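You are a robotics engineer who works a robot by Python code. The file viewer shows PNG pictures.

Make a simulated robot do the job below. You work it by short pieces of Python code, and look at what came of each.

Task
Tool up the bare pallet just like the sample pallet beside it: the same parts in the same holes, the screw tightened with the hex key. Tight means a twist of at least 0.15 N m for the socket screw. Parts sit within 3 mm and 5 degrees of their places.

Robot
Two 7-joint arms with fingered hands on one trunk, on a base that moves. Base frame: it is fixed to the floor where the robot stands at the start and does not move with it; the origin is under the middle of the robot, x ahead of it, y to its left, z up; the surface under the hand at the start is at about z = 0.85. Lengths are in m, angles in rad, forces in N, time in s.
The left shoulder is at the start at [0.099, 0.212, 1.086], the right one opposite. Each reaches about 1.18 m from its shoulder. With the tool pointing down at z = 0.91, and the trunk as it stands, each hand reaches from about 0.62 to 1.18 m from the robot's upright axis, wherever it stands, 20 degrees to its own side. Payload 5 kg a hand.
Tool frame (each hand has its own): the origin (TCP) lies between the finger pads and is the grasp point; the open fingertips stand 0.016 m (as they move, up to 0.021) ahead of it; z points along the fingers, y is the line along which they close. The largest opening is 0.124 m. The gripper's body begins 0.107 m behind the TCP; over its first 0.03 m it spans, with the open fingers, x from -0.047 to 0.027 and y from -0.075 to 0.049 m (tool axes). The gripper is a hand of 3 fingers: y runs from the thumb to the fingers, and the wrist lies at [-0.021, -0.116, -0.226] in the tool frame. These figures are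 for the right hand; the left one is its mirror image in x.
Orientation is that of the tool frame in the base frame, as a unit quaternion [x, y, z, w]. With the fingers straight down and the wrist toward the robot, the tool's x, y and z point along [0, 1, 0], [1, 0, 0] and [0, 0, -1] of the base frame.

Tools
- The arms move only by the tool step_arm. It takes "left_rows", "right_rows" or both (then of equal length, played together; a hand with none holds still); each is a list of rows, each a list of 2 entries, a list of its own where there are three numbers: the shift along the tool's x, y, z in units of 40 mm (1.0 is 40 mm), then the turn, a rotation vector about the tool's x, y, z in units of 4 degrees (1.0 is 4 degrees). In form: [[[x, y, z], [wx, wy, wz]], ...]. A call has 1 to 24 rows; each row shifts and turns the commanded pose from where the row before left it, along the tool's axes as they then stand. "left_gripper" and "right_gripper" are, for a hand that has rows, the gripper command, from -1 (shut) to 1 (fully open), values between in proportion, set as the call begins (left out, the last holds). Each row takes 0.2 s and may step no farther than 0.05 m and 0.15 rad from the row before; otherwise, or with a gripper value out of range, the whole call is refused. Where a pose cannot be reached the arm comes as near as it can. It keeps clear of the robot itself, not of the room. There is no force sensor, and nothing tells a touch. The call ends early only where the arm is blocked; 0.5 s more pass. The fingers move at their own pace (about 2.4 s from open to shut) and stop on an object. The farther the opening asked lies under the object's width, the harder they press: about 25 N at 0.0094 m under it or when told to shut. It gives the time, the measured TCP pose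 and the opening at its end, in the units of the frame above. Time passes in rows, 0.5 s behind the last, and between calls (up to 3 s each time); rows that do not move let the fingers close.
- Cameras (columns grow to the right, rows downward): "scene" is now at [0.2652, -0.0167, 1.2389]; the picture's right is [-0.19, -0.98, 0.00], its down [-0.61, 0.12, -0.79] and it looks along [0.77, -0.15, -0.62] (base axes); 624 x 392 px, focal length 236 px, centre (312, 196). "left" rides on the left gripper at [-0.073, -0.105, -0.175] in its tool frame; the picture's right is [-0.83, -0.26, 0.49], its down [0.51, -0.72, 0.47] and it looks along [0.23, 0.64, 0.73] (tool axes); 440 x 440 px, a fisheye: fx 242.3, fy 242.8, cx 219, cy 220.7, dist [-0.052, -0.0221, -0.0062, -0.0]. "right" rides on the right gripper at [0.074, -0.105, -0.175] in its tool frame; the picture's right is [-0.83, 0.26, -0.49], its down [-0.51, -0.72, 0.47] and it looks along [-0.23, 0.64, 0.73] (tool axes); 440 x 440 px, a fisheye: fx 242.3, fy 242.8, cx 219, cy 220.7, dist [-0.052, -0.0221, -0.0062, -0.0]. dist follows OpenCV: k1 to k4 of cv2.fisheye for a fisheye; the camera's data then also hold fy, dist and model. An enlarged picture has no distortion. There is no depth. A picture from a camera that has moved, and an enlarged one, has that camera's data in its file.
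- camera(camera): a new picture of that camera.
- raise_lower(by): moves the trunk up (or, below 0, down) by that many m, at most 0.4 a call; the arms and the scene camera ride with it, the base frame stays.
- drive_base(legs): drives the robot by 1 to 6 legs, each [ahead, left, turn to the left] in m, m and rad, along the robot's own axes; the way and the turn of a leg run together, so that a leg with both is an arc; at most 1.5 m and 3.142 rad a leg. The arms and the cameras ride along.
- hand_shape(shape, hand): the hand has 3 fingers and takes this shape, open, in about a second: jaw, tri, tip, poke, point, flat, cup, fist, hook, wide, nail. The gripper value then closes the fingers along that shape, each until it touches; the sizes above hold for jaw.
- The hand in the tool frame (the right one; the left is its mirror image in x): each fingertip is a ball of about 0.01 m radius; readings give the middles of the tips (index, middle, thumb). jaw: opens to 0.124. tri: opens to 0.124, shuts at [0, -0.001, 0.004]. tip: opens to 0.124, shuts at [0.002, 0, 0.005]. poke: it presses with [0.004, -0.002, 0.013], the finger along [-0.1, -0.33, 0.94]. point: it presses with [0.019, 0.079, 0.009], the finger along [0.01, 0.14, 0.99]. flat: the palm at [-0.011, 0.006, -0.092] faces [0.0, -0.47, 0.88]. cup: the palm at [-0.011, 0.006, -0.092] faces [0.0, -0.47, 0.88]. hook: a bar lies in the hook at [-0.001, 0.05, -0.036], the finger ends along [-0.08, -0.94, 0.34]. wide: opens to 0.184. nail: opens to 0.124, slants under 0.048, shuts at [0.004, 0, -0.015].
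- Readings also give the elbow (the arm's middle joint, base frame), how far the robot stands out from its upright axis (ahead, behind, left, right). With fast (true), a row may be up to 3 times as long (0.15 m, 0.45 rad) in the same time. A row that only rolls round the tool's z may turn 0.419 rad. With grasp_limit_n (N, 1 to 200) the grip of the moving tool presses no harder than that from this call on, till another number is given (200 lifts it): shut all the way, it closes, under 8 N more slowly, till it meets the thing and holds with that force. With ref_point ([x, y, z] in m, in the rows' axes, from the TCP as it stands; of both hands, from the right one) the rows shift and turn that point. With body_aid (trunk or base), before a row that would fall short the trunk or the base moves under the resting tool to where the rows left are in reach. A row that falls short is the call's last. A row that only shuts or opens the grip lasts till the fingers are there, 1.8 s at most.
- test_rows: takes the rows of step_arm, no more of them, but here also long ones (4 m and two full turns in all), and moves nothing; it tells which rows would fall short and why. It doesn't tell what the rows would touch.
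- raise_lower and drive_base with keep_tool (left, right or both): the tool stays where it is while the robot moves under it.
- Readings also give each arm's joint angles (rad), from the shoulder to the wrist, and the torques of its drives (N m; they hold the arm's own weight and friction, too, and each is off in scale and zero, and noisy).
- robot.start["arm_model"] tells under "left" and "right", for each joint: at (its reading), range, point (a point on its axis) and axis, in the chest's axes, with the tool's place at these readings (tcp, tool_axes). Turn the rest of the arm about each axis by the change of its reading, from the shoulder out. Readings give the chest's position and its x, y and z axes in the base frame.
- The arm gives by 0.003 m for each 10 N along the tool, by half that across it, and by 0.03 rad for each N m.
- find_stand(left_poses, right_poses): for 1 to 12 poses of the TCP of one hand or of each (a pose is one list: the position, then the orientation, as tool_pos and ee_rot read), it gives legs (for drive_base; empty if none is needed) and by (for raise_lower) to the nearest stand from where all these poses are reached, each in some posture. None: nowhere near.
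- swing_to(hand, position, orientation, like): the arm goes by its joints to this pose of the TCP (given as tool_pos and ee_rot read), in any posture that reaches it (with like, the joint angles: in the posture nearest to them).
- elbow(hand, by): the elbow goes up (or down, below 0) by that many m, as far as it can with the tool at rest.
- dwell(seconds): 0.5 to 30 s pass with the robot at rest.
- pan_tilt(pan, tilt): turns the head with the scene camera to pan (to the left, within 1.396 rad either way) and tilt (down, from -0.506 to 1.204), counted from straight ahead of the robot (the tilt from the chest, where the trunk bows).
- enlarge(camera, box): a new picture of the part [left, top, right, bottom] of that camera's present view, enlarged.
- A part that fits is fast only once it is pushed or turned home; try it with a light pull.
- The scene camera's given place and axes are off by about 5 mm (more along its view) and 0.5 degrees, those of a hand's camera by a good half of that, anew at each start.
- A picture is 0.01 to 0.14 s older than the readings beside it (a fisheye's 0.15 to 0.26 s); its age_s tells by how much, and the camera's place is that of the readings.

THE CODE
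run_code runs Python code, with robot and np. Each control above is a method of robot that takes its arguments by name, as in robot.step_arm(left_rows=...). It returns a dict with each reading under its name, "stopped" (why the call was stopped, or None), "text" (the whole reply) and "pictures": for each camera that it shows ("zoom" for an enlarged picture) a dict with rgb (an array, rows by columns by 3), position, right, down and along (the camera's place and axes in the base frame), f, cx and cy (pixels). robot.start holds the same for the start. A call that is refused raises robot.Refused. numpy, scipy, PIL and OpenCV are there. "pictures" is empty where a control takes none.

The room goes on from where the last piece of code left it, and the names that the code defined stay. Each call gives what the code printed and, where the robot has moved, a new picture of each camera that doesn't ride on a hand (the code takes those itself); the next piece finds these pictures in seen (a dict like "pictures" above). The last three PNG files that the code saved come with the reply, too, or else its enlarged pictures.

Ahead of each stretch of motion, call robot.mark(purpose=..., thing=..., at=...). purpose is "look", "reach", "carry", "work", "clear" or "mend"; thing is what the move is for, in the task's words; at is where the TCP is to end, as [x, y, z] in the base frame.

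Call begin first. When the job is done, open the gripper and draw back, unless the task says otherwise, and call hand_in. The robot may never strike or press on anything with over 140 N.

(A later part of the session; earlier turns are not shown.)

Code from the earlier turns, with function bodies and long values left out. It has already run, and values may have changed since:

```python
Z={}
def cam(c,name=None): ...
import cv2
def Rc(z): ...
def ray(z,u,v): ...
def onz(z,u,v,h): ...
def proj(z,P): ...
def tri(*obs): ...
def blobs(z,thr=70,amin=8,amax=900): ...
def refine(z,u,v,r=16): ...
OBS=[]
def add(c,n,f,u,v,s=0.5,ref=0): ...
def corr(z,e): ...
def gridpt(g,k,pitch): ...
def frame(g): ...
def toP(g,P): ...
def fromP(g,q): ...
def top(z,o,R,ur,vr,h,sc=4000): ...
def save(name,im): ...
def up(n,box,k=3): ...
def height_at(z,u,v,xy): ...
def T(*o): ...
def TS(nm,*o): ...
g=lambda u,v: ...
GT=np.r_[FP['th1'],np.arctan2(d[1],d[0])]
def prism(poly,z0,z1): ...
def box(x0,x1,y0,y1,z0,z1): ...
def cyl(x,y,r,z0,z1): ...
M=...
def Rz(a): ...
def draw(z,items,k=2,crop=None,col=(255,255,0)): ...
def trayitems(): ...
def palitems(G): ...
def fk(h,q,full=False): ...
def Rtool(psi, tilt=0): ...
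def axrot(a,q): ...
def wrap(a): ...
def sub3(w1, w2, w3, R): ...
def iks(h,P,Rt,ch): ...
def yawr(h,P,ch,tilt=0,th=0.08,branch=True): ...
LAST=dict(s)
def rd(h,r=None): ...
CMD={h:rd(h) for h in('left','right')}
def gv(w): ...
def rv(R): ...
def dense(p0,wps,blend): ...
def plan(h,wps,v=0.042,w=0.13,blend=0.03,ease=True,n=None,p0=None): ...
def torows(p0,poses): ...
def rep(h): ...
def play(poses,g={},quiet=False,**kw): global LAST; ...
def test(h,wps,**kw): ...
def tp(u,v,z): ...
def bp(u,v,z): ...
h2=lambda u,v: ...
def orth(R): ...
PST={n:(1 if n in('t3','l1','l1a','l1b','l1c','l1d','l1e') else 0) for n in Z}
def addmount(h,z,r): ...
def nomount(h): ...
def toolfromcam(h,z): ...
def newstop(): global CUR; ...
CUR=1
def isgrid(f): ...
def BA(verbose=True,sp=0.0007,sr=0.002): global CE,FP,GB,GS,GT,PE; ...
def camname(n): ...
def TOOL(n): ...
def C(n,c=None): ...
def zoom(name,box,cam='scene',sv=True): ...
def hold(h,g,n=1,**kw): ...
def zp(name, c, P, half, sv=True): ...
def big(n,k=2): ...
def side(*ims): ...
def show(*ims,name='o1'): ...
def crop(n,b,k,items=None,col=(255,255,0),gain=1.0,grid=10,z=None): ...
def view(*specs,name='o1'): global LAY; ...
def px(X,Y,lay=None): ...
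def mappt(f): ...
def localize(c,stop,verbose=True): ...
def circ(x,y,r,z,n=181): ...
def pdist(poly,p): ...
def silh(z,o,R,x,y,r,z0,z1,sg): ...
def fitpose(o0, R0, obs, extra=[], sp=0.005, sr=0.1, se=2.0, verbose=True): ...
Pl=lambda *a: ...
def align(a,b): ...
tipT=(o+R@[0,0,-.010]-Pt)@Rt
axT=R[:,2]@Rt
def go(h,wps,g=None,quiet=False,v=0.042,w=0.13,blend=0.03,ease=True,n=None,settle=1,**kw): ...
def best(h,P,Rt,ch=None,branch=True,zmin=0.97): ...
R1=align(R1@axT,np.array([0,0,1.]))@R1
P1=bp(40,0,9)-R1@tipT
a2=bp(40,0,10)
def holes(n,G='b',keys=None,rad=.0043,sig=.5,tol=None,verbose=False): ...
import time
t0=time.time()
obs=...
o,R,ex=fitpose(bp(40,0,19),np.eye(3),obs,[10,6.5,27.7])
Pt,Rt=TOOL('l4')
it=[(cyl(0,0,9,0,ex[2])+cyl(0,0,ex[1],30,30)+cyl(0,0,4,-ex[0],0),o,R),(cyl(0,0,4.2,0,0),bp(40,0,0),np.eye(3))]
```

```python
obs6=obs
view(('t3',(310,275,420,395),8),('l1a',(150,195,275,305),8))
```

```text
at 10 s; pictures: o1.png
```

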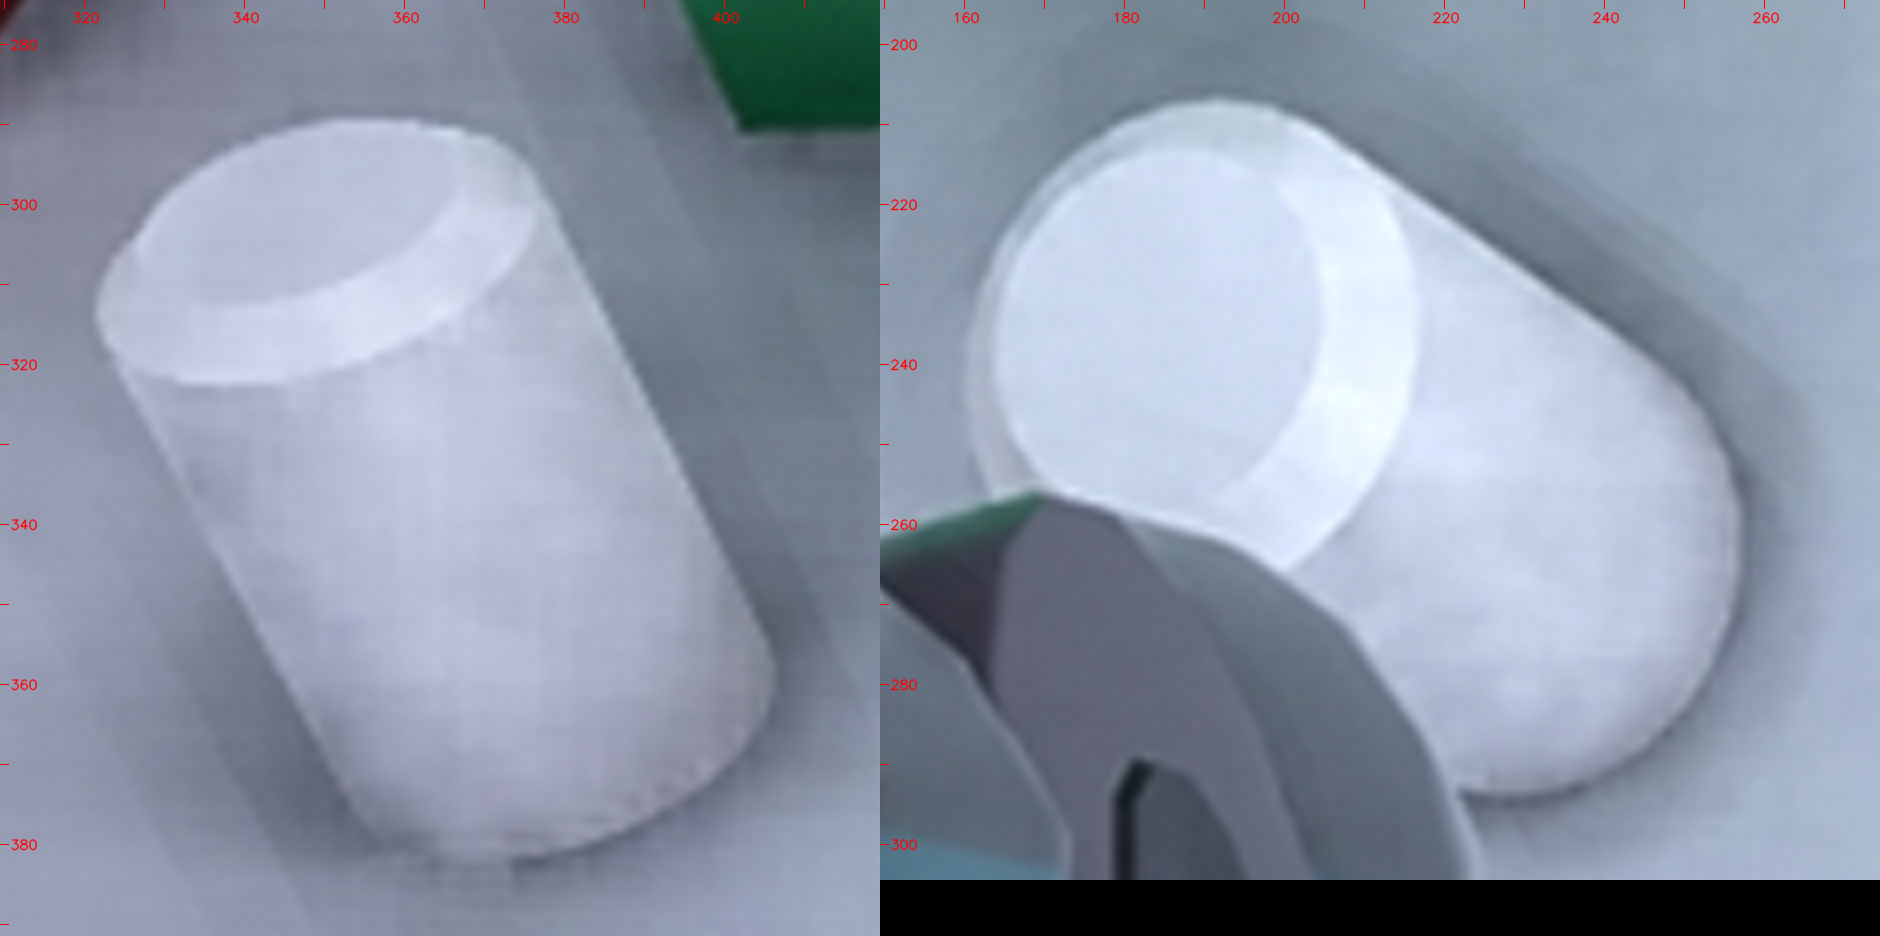

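```python
obs=[(lambda e:('c',0,0,e[1],e[3]),Pl((160,207),(250,146),(360,118),(457,195),(400,257),(300,300),(200,304),(135,255),(994,340),(1030,230),(1110,162),(1190,148),(1290,205),(1324,300),(1300,410),(1240,478),(1030,458))),
(lambda e:('c',0,0,e[0],e[2]),Pl((95,310),(150,375),(240,384),(360,362),(460,310),(535,215),(510,148),(966,380),(985,270),(1100,137),(1220,99),(1390,205),(1420,310),(1390,450),(1300,562))),
(lambda e:('c',0,0,e[0],0),Pl((530,857),(640,825),(730,760),(775,680),(1690,395),(1742,520),(1710,670),(1620,770),(1520,795))),
(lambda e:('s',0,0,e[0],0,28,1),Pl((600,312),(720,540),(1450,218),(1600,322))),(lambda e:('s',0,0,e[0],0,28,-1),Pl((150,425),(300,712)))]
o,R,ex=fitpose(tp(-140,55,0),np.eye(3),obs,[9,6.8,28,30.3],sr=.003);print(toP(GT,o)*1000)
PIN=ex.copy()
ob=[(('c',0,0,PIN[1],PIN[3]),[p for i,p in enumerate(obs6[0][1]) if i!=1]),(('c',0,0,PIN[0],PIN[2]),obs6[1][1]),(('c',0,0,PIN[0],0),obs6[2][1]),(('s',0,0,PIN[0],0,28,-1),obs6[3][1]),obs6[4]]
o,R,ex=fitpose(bp(40,0,19),np.eye(3),ob,[10])
Pt,Rt=TOOL('l4');print(Pt,(o-Pt)@Rt,R[:,2]@Rt,R[:,2],'tip',toP(GB,o+R@[0,0,-ex[0]/1000])*1000)
```

```text
fit o [0.7084 0.2227 0.8731] d mm [ 0.4  0.4 -0.1] rot deg [0. 0. 0.] ex [ 9.   6.5 29.3 31.7] sd [0.12 0.08 0.2 ] [0.1 0.2 0.2] 
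 res [ 0.3  0.2 -0.2 -0.2 -0.3 -0.2  0.2 -0.1 -0.1 -0.4 -0.2 -0.   0.2  0.1 -0.   0.3  0.4 -0.1 -0.1  0.1 -0.2  0.1  0.6  0.   0.2 -0.2  0.3 -0.1  0.1
 -0.1  0.  -0.2  0.1 -0.2  0.3  0.1  0.1 -0.2 -0.1 -0.5  0.1  0.4 -0.5 -0.  -0.  -0.2  0.1]
[-140.4604   55.3361   -0.1197]
fit o [ 0.5589 -0.2432  0.8978] d mm [0.6 0.7 1. ] rot deg [ 1.4 -0.8 -0.6] ex [8.9] sd [0.2  0.17 0.12] [0.3 0.4 5.7] 
 res [ 1.2  0.6  0.1 -0.5 -0.8  0.2 -0.9 -1.4 -0.8 -0.2  0.2  0.5  1.4  0.4  0.2 -0.7 -1.  -0.9 -0.3  0.2  0.3 -0.1 -0.2 -0.3 -0.7  0.1  0.1 -0.9 -0.3
  0.5 -0.  -0.1 -0.1  1.3]
[ 0.5581 -0.2508  0.9231] [0.0055 0.0001 0.0258] [ 0.0576  0.0123 -0.9983] [-0.0149 -0.025   0.9996] tip [39.0404  0.6523 11.0544]
at 10 s; pictures: none, as the robot has not moved
```

```python
PIN=np.array([9,6.5,29.4,31.85])
ob[0]=(('c',0,0,PIN[1],PIN[3]),ob[0][1]);ob[1]=(('c',0,0,9,PIN[2]),ob[1][1])
o,R,ex=fitpose(bp(40,0,19),np.eye(3),ob,[10])
CMD['left']=TOOL('l4')
def grab(h,o,R): 
    P,Rt=CMD[h];HELD[h]=((o-P)@Rt,Rt.T@R)
HELD={}
def toolfor(h,o,R):
    p,Rh=HELD[h];Rt=R@Rh.T;return o-Rt@p,Rt
def partnow(h):
    P,Rt=CMD[h];return P+Rt@HELD[h][0],Rt@HELD[h][1]
grab('left',o,R);Rv=align(R[:,2],np.array([0,0,1.]))@R
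go('left',[toolfor('left',bp(40,0,12),Rv)],v=.004,w=.02)
zp('t7','scene',a2,33,False);zp('l5','left',a2+[0,0,.01],38,False);addmount('left',Z['l5'],LAST)
zoom('l5a',[235,170,345,280],'left',False);zoom('l5b',[290,125,400,235],'left',False)
for n in('l5a','l5b','t7'): holes(n)
localize('left',CUR);localize('scene',CUR)
print('tool vs cmd',(TOOL('l5')[0]-CMD['left'][0])*1000,np.degrees(rv(TOOL('l5')[1]@CMD['left'][1].T)))
CMD['left']=TOOL('l5')
it=[(cyl(0,0,9,0,29.4)+cyl(0,0,6.5,31.85,31.85)+cyl(0,0,4,-9,-9),*partnow('left'))]
view(('t7',(260,90,400,240),7,it),('l5',(70,80,320,300),4,it))
```

```text
fit o [ 0.5591 -0.2433  0.8977] d mm [0.7 0.6 0.9] rot deg [ 1.3 -1.  -0.5] ex [9.] sd [0.2  0.17 0.12] [0.3 0.4 5.7] 
 res [ 1.2  0.6  0.1 -0.5 -0.8  0.2 -0.9 -1.4 -0.8 -0.2  0.1  0.5  1.4  0.3  0.2 -0.7 -1.  -0.9 -0.3  0.2  0.3 -0.1 -0.2 -0.2 -0.7  0.1  0.1 -0.9 -0.3
  0.4 -0.  -0.1 -0.1  1.3]
left t 11.4 pos [ 0.557  -0.2503  0.9151] err mm [-0.8  0.5 -0.3] rot err deg [-0.2   0.07 -0.02] w 0.004 stop None
  tips [[-0.0074, 0.0041, 0.0041], [0.0158, 0.0143, 0.0047], [-0.0006, -0.0122, 0.0033]] q [2.431, 0.009, -1.632, 1.97, 1.169, -1.714, 1.913] tau [37.59, 3.39, 17.09, -4.34, -1.18, -0.45, 0.12] elb [0.5643, 0.1801, 1.1988] chest [0.0831, -0.0002, 1.1007]
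l5a ['bA3', 'bA4', 'bA5', 'bB3', 'bB4', 'bB5', 'bC3', 'bC4', 'bC5']
l5b ['bA5', 'bA6', 'bB5', 'bB6', 'bC5', 'bC6', 'bD6']
t7 ['bA1', 'bA3', 'bA4', 'bB1', 'bB5', 'bC1']
loc left 5 16 [ 0.5  0.5 -0.1  0.8 -1.5 -0.7] rms 0.21 max 0.5
loc scene 5 6 [ 0.   0.1 -0.   0.1 -0.   0.2] rms 0.08 max 0.1
tool vs cmd [-0.4776  0.3978 -1.3347] [-0.2054 -0.0925 -0.0224]
at 11 s; pictures: scene, o1.png
```

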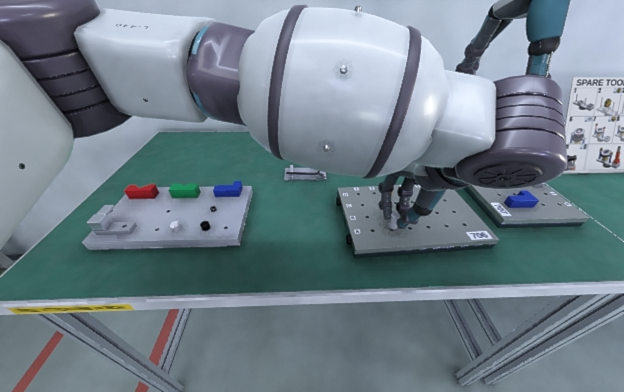

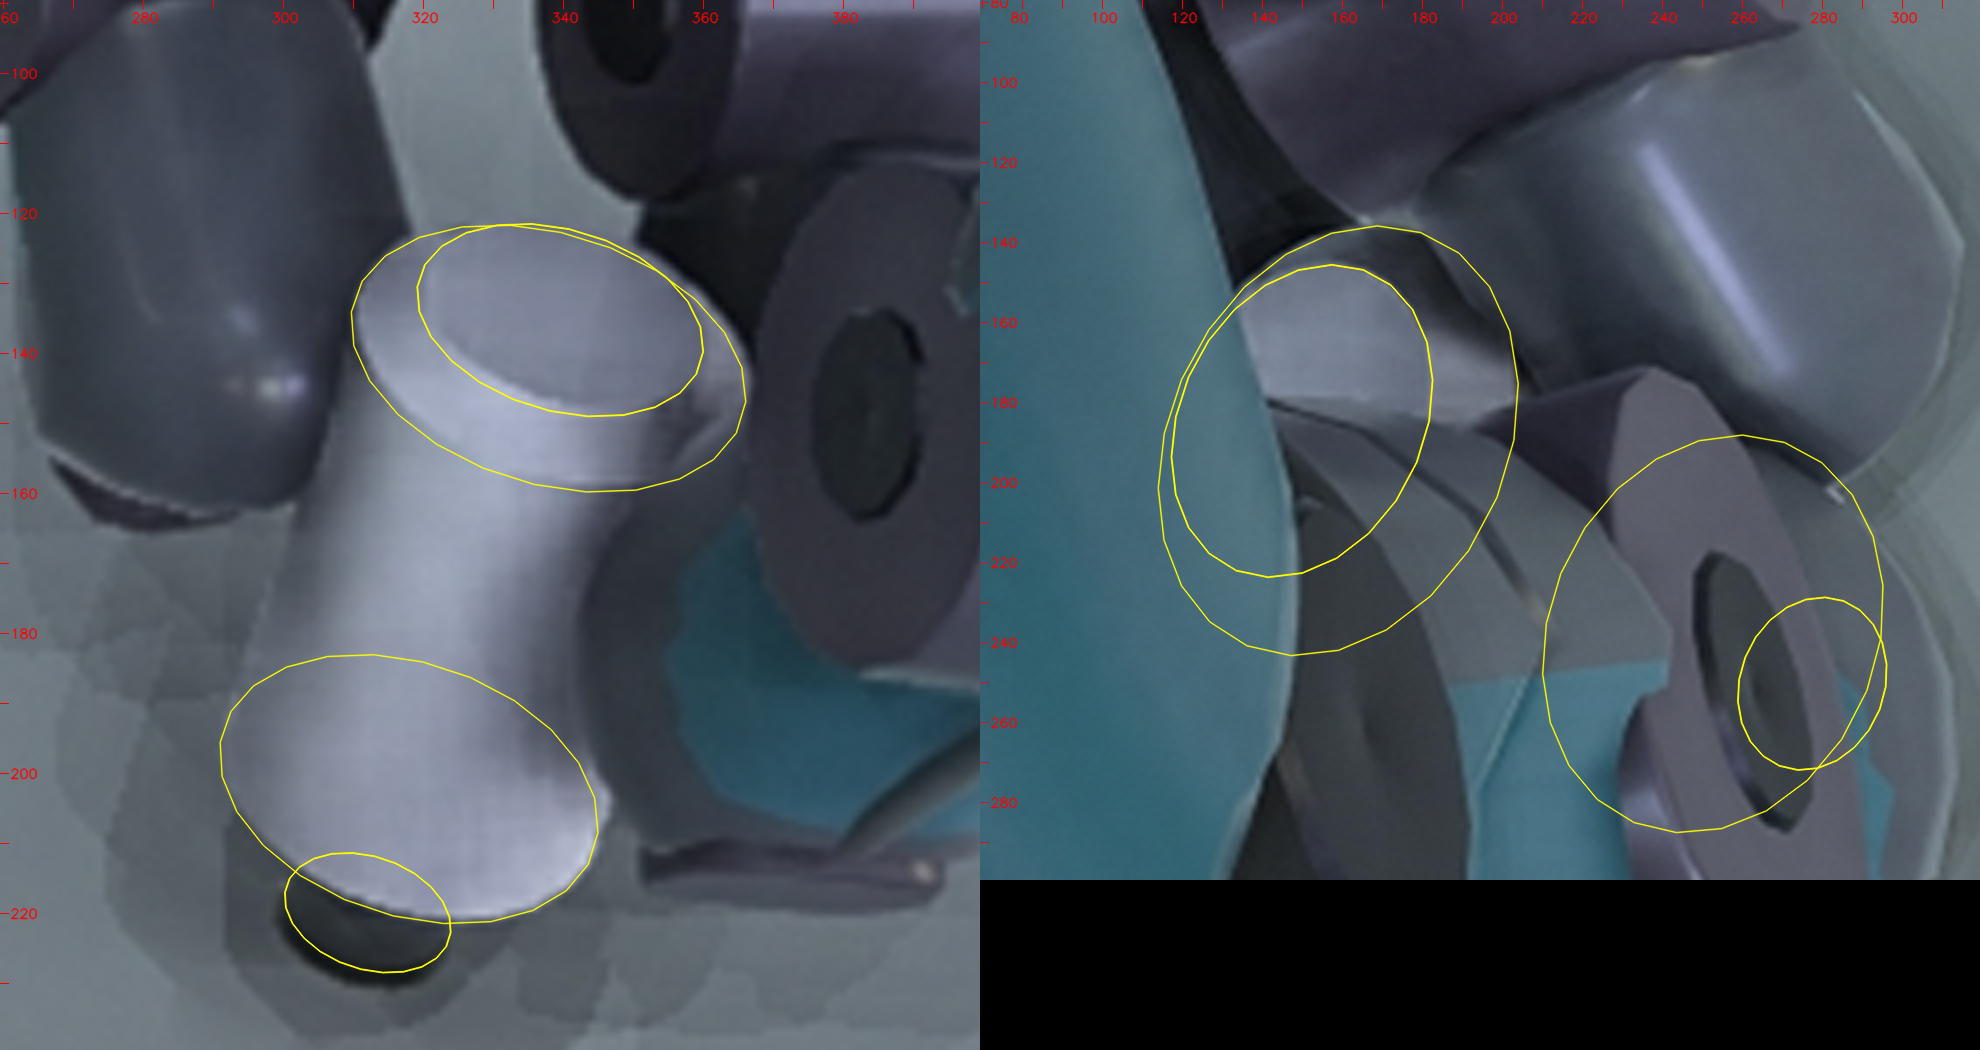

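```python
print(toP(GB,partnow('left')[0])*1000)
robot.mark(purpose='carry',thing='tall white pin',at=toolfor('left',bp(40,0,0),Rv)[0].tolist())
ps=[toolfor('left',bp(39.8,0,z),Rv) for z in(10.3,9,7.5,5.5,3,1,-.5,-.5)]
play({'left':ps});newstop()
def lookL(tag,h,boxes,P,half=33):
    c=h[0];zp('t'+tag,'scene',P,half,False);zp(c+tag,h,P,38,False);addmount(h,Z[c+tag],LAST)
    for i,b in enumerate(boxes): zoom(c+tag+'abcdef'[i],b,h,False);holes(c+tag+'abcdef'[i])
    holes('t'+tag);localize(h,CUR)
    if any(o[1]=='t'+tag for o in OBS): localize('scene',CUR)
    P,R=TOOL(c+tag);print('tool vs cmd',((P-CMD[h][0])*1000).round(1),np.degrees(rv(R@CMD[h][1].T)).round(2))
lookL('8','left',[[235,170,345,280],[290,125,400,235]],a2)
it=[(cyl(0,0,9,0,29.4)+cyl(0,0,6.5,31.85,31.85),bp(40,0,0),np.eye(3))]
view(('t8',(260,110,400,260),7,it),('l8',(70,80,320,300),4,it))
```

```text
[39.7412 -0.4632 10.6415]
left t 13.4 pos [ 0.5582 -0.2514  0.9025] err mm [ 0.4 -0.8 -0.4] rot err deg [-0.28 -0.01 -0.02] w 0.0039 stop None
  tips [[-0.0085, 0.0046, 0.0038], [0.0166, 0.0161, 0.0044], [-0.0006, -0.0122, 0.0033]] q [2.435, 0.005, -1.655, 1.97, 1.162, -1.696, 1.925] tau [35.78, 4.43, 16.87, -3.16, -0.65, -0.45, 0.01] elb [0.5618, 0.1784, 1.194] chest [0.0817, -0.0001, 1.0979]
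l8a ['bA3', 'bA4', 'bA5', 'bB3', 'bB4', 'bB5', 'bC3', 'bC4']
l8b ['bA4', 'bA5', 'bA6', 'bB5', 'bB6', 'bC5', 'bC6', 'bD6']
t8 ['bA1', 'bA4', 'bB1', 'bB5', 'bC1', 'bC3']
loc left 6 16 [ 0.9  0.1  0.3  0.6 -2.4  0.5] rms 0.22 max 0.4
loc scene 6 6 [ 0.   0.1 -0.   0.  -0.   0. ] rms 0.13 max 0.3
tool vs cmd [ 1.  0. -0.] [-0.23 -0.07 -0.01]
at 13 s; pictures: scene, o1.png
```

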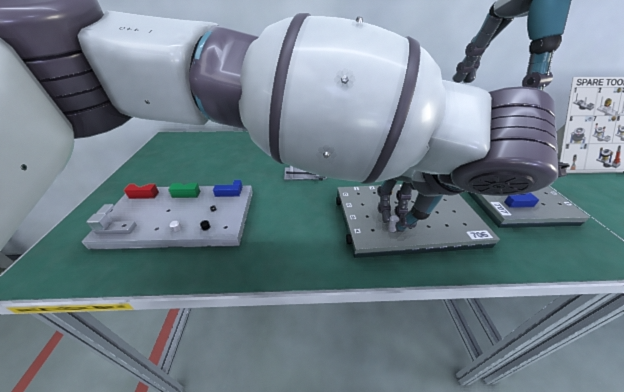

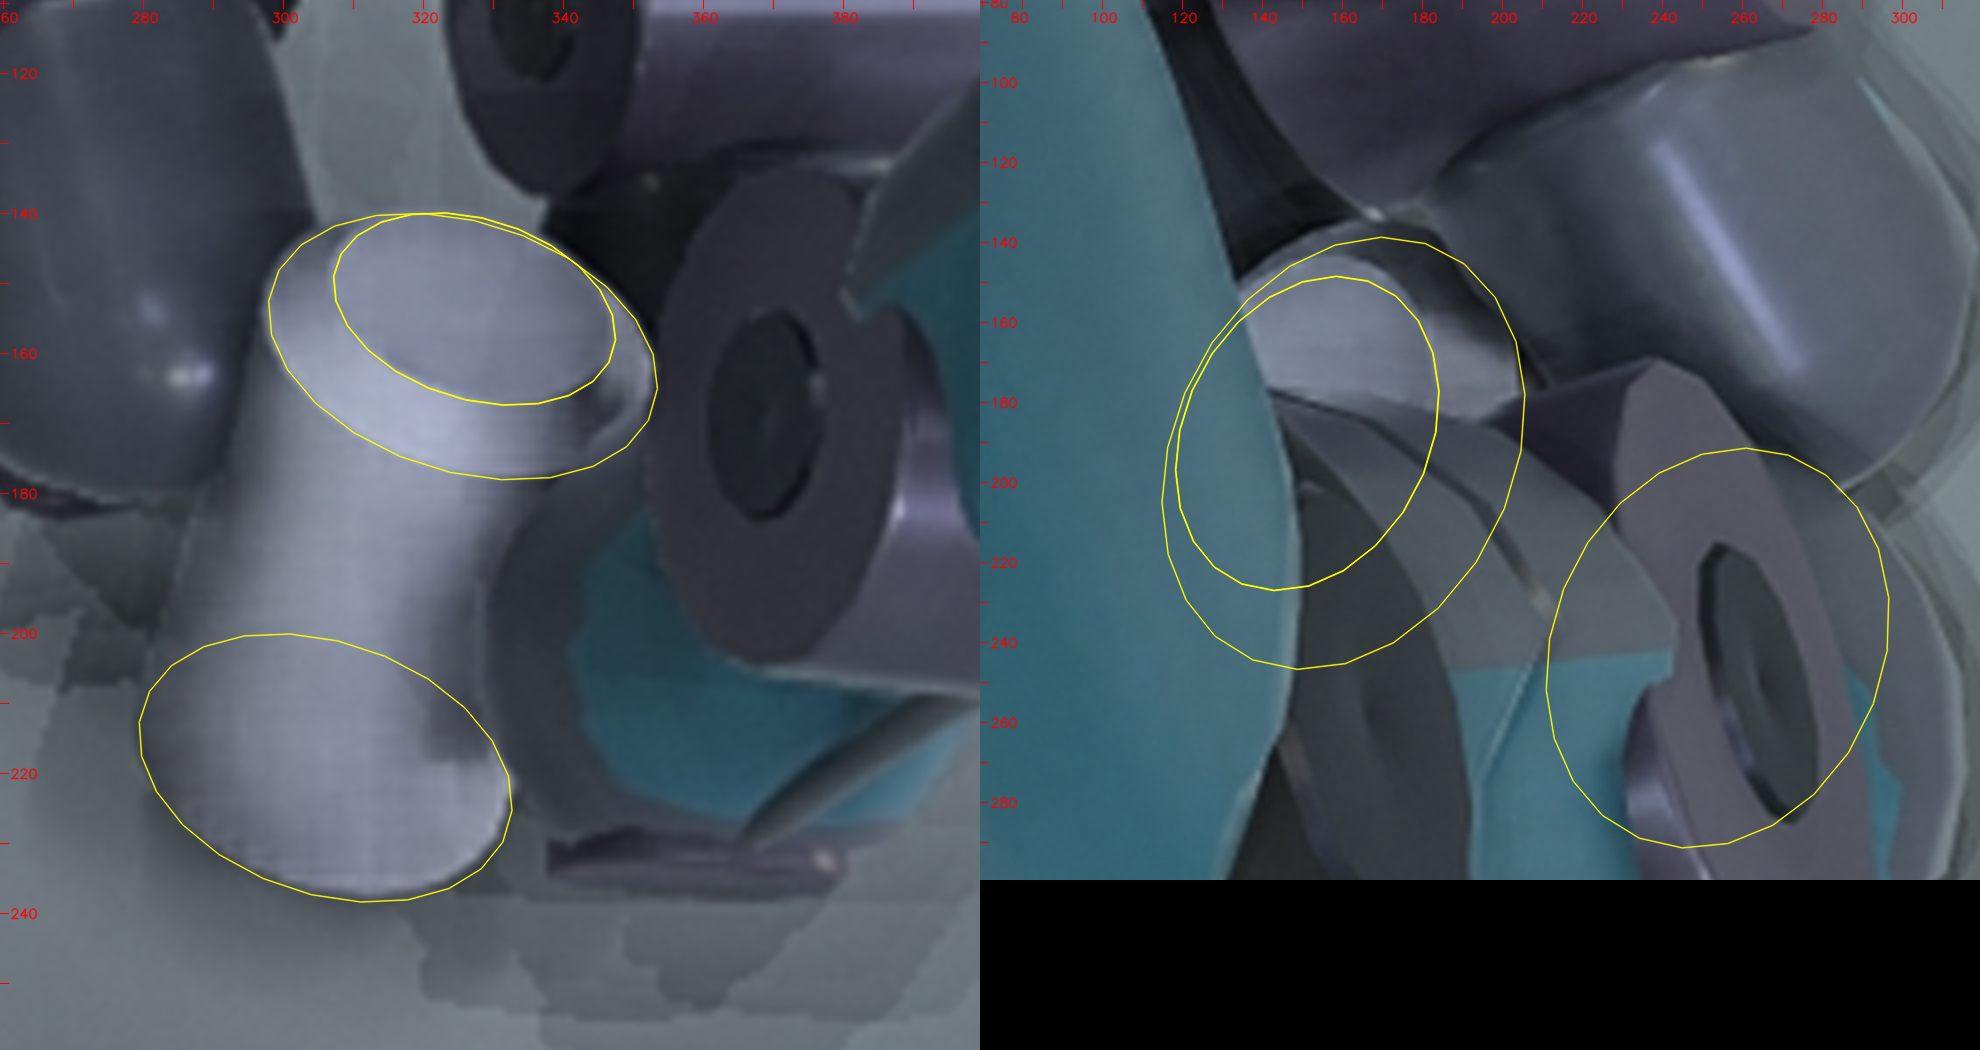

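```python
M['pin']=cyl(0,0,9,0,29.4)+cyl(0,0,6.5,31.85,31.85)
aT=np.degrees(GT[3]);aB=np.degrees(GB[3]);print(aT,aB)
Rc1=Rtool(aT+90);Rc2=Rtool(aB-90)
gc=tp(-242.3,4,32.5);gd=bp(122.3,116,32.5)
print(best('left',gc,Rc1),best('left',gd,Rc2))
P0,R0=CMD['left']
w1=[(P0+[0,0,.05],R0),((P0+gc)/2+[0,0,.1],Rtool(35)),(gc+[0,-.01,.06],Rc1),(gc+[0,0,.034],Rc1)]
w2=[(gc,Rc1),(gc+[0,0,.05],Rc1),((gc+gd)/2+[.03,0,.08],Rtool(-8)),(gd+[0,0,.05],Rc2),(gd,Rc2)]
r=test('left',w1+w2)
```

```text
-9.09567748113914 -6.008648751159136
(np.float64(0.27), array([-0.3 ,  2.28,  0.88,  2.06,  1.44, -1.74,  2.45]), array([0.38, 0.56, 1.26])) (np.float64(0.46), array([ 2.29,  0.05, -1.58,  1.43,  1.88, -0.97, -0.37]), array([0.58, 0.2 , 1.13]))
every row is in reach
left fingertips at the last pose, as now bent (base frame): [[0.657, -0.342, 0.907], [0.681, -0.355, 0.906], [0.665, -0.326, 0.908]]
at 13 s; pictures: scene
```

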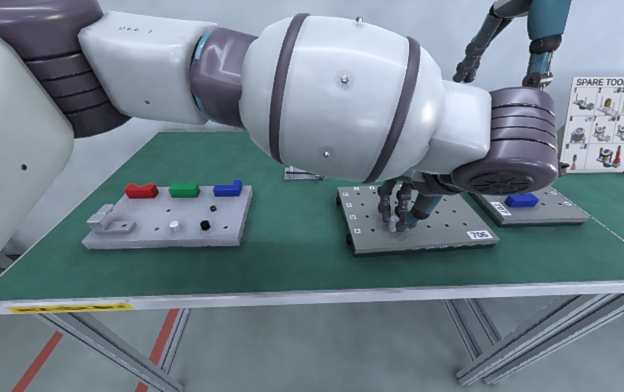

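```python
robot.mark(purpose='clear',thing='tall white pin',at=(P0+[0,0,.05]).tolist())
hold('left',gv(.040),quiet=True)
robot.mark(purpose='reach',thing='clamp',at=gc.tolist())
go('left',w1)
zp('t9','scene',gc+[0,0,.01],36,False);zp('l9','left',gc,60,False);addmount('left',Z['l9'],LAST);cam('left','l9f');PST['l9f']=CUR
zp('t9p','scene',a2,33,False)
view(('t9',(0,0,624,392),2,trayitems()));view(('l9',(0,0,440,440),2,trayitems()),('l9f',(0,0,440,440),2),name='o2');view(('t9p',(200,80,420,280),4,[(M['pin'],bp(40,0,0),np.eye(3))]),name='o3')
```

```text
left t 19.1 pos [0.672  0.3317 0.9398] err mm [-1.8  0.3  0. ] rot err deg [0.12 0.11 0.26] w 0.0407 stop None
  tips [[-0.0083, 0.0296, 0.0053], [0.0159, 0.03, 0.005], [-0.0008, -0.0311, 0.0041]] q [2.623, 0.955, -1.902, 2.051, 1.367, -1.976, 2.393] tau [34.65, -8.73, 16.45, -3.57, -0.9, -1.1, 0.01] elb [0.3815, 0.5846, 1.1952] chest [0.0831, 0.0012, 1.0964]
at 19 s; pictures: scene, o1.png, o2.png, o3.png
```

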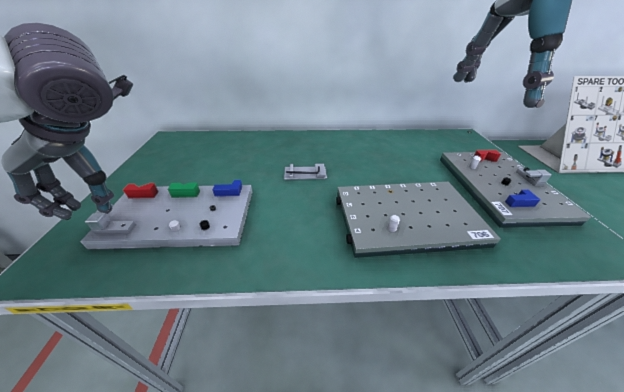

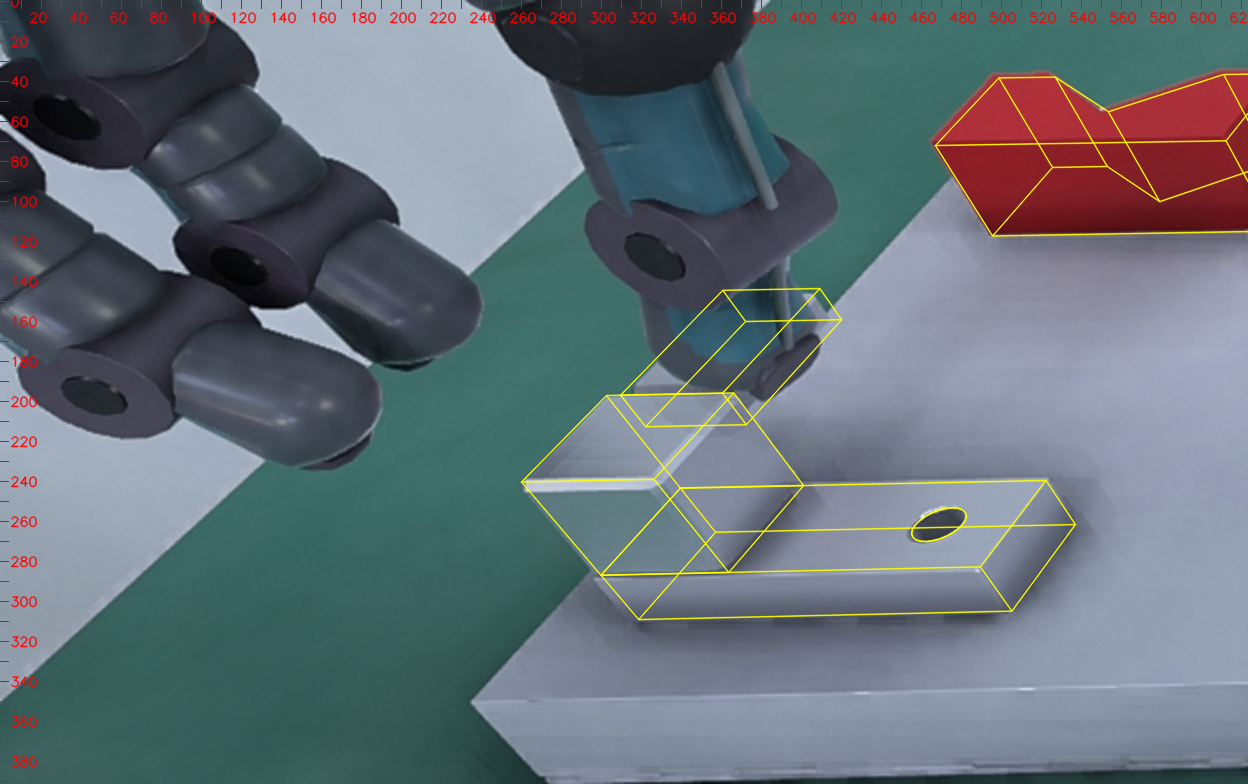

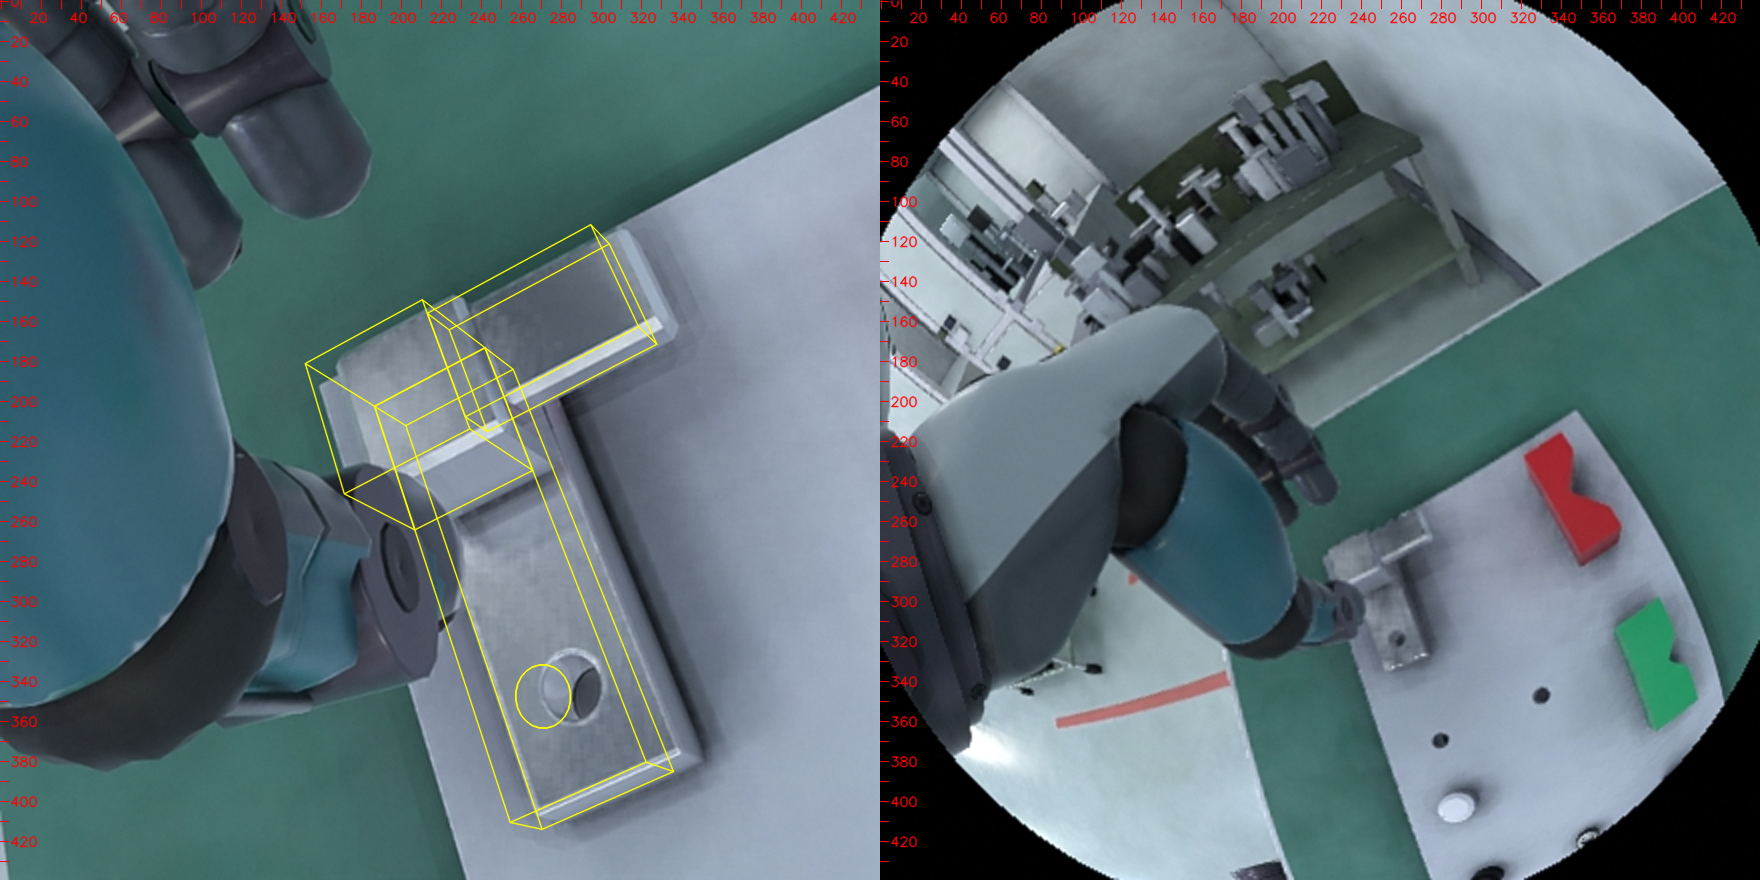

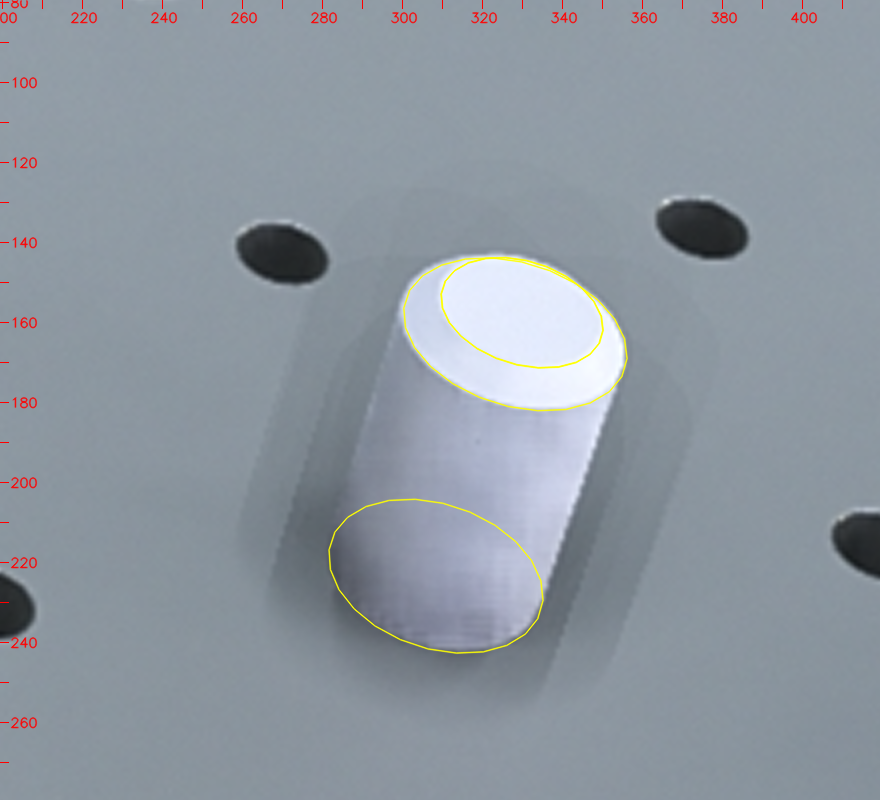

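```python
def addv(f,X,Y,s=1,lay=None):
    n,u,v=px(X,Y,lay);add(camname(n),n,f,u,v,s)
add('left','l9','chole',*h2(573,687),1);add('scene','t9','chole',*h2(938,524),1);add('left','l1e','chole',199.5,158.5,1)
add('scene','t9','tc4',*h2(471,703),1);add('left','l1e','tc4',109,340.5,1)
add('scene','t9',('tip','left',CUR,0),*h2(424,308),2.5);add('left','l9',('tip','left',CUR,0),*h2(305,152),2.5);add('scene','t9',('tip','left',CUR,1),*h2(321,408),2.5)
zoom('l9a',[265,320,365,420],'left',False);zoom('l9b',[310,200,420,310],'left',False);zoom('t9b',[135,175,239,240],'scene',False)
FP['th3']=tp(-140,55,0)
holes('l9a',keys=['th2','th3'],tol=16);holes('t9b',keys=['th1','th2','th3']);holes('t9p')
view(('l9a',(0,0,440,440),2),('l9b',(0,0,440,440),2));view(('t9b',(0,0,624,392),2),name='o2')
BA(sp=.001,sr=.003)
print(TOOL('l9')[0],CMD['left'][0],np.degrees(rv(TOOL('l9')[1]@CMD['left'][1].T)),toP(GT,FP['chole']),toP(GT,FP['th3']))
```

```text
l9a ['th2', 'th3']
t9b ['th1', 'th2', 'th3']
t9p ['bA1', 'bA3', 'bA4', 'bB1', 'bB2', 'bB3', 'bB4', 'bB5', 'bC1', 'bC2', 'bC3', 'bC4', 'bC5']
cost 50.2 636 {'scene': array([-0.005 ,  0.0015,  0.0018, -0.0192,  0.0148, -0.0006]), 'left': array([-0.0023,  0.0005,  0.0022,  0.0033,  0.0007,  0.0011]), 'right': array([-0.0015,  0.0013, -0.0077, -0.0019,  0.0032, -0.0026])}
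GB [ 0.5642 -0.203   0.8771 -0.1071] GS [ 0.7745 -0.5817  0.8771 -1.7304] GT [ 0.6339  0.0938  0.8726 -0.1611]
('left', 0) [ 0.8  1.5  0.1  1.5 -1.1  0.5];('left', 1) [-0.3 -0.1  0.5 -4.6 -0.3 -0.1];('left', 4) [-0.5 -0.2 -0.3 -0.5  5.7  1.4];('left', 5) [ 0.1  0.4 -0.   0.6  0.  -0.7];('left', 6) [ 0.5 -0.   0.3  0.1 -1.5  0.5];('left', 7) [-0.3 -0.5 -0.1  0.1  0.4 -0.1];('right', 0) [-0.1  0.3  0.1 -1.3  0.3  1.1];('scene', 0) [-0.   0.   0.2  0.1 -0.  -0.1];('scene', 1) [-0.  -0.  -0.1 -0.1  0.1 -0. ];('scene', 3) [-0.  -0.1 -0.1 -0.1  0.1 -0.1];('scene', 4) [ 0.1  0.1  0.  -0.  -0.1  0. ];('scene', 5) [ 0.   0.1 -0.   0.   0.   0.1];('scene', 6) [-0.  0.  0. -0. -0.  0.];('scene', 7) [ 0.  -0.  -0.   0.1 -0.1  0. ];
out [('l9', 'chole', array([-3., -1.])), ('t9', ('tip', 'left', 7, 0), array([-3.6, -0.1])), ('t9', ('tip', 'left', 7, 1), array([-5. , -1.2]))]
[0.6711 0.3314 0.9394] [0.6738 0.3314 0.9398] [0.0708 0.1325 0.1738] [-0.1999  0.      0.012 ] [-0.1402  0.0547  0.0003]
at 19 s; pictures: o1.png, o2.png
```

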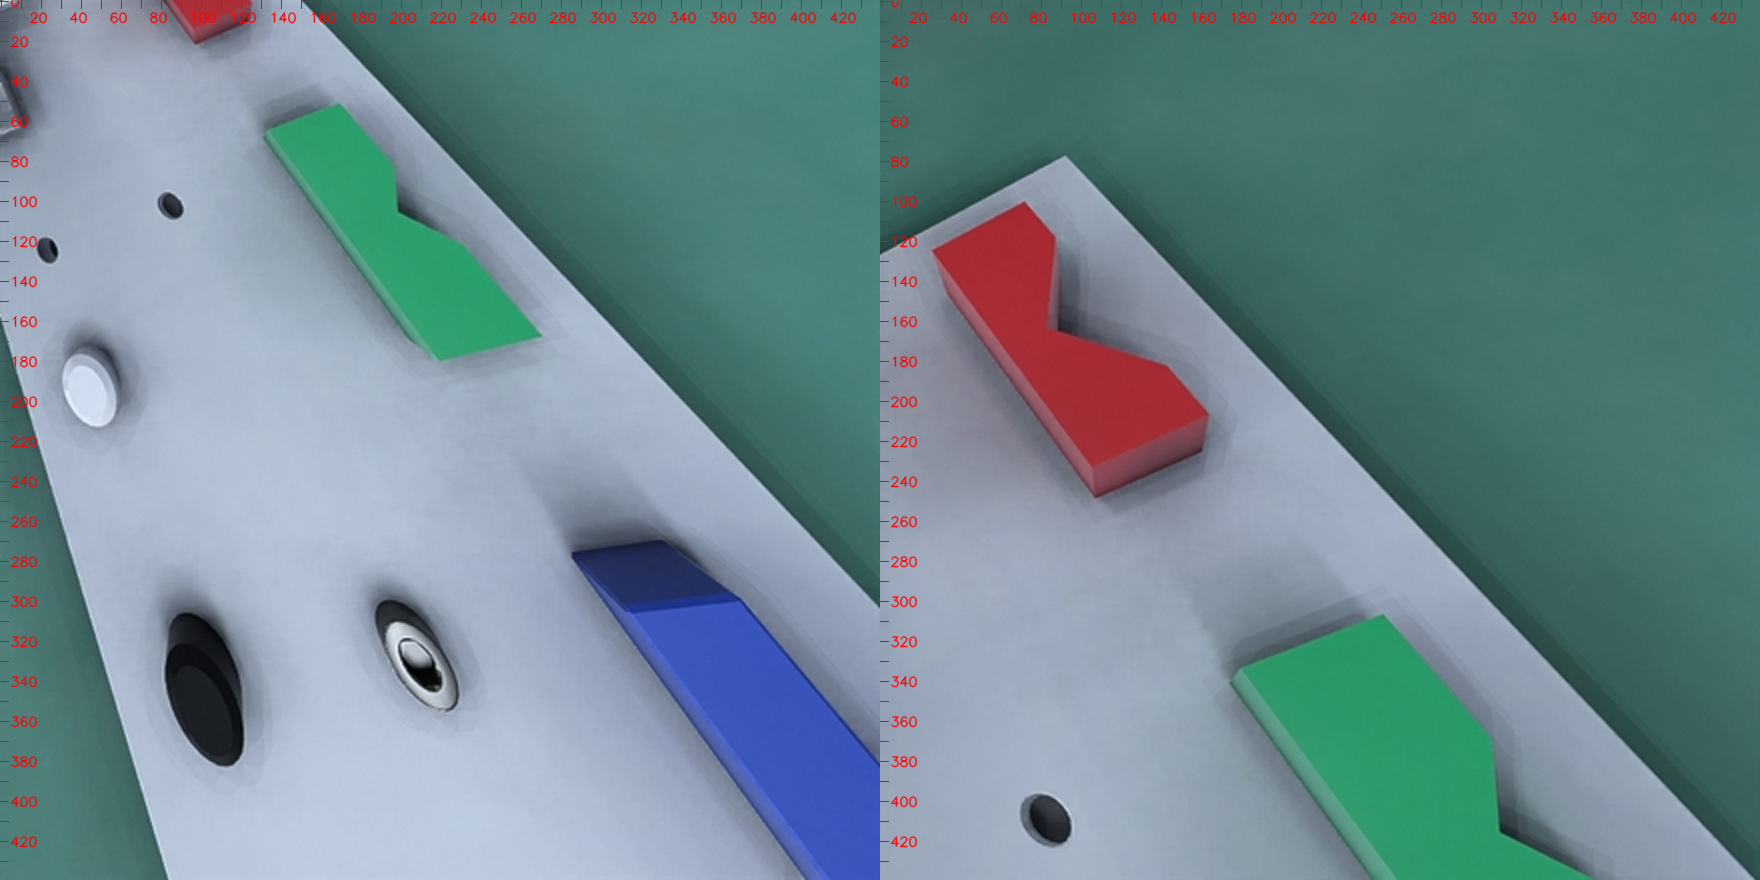

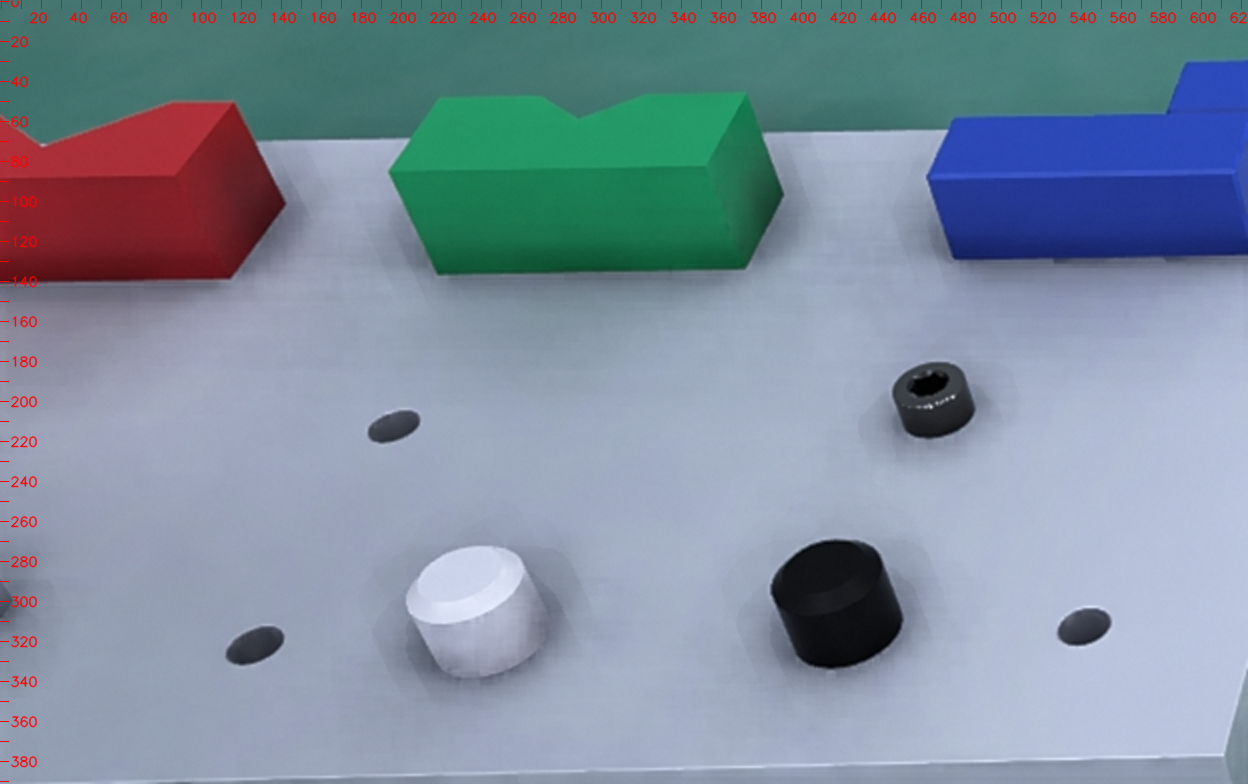

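```python
zoom('l9c',[215,240,300,345],'left',False);zoom('l9d',[225,280,300,355],'left',False)
view(('l9',(140,100,370,430),4,trayitems()),('t9',(250,130,550,330),3,trayitems()))
view(('l9d',(100,100,380,400),3),('t9',(400,220,550,320),7),name='o2')
```

```text
at 19 s; pictures: o1.png, o2.png
```

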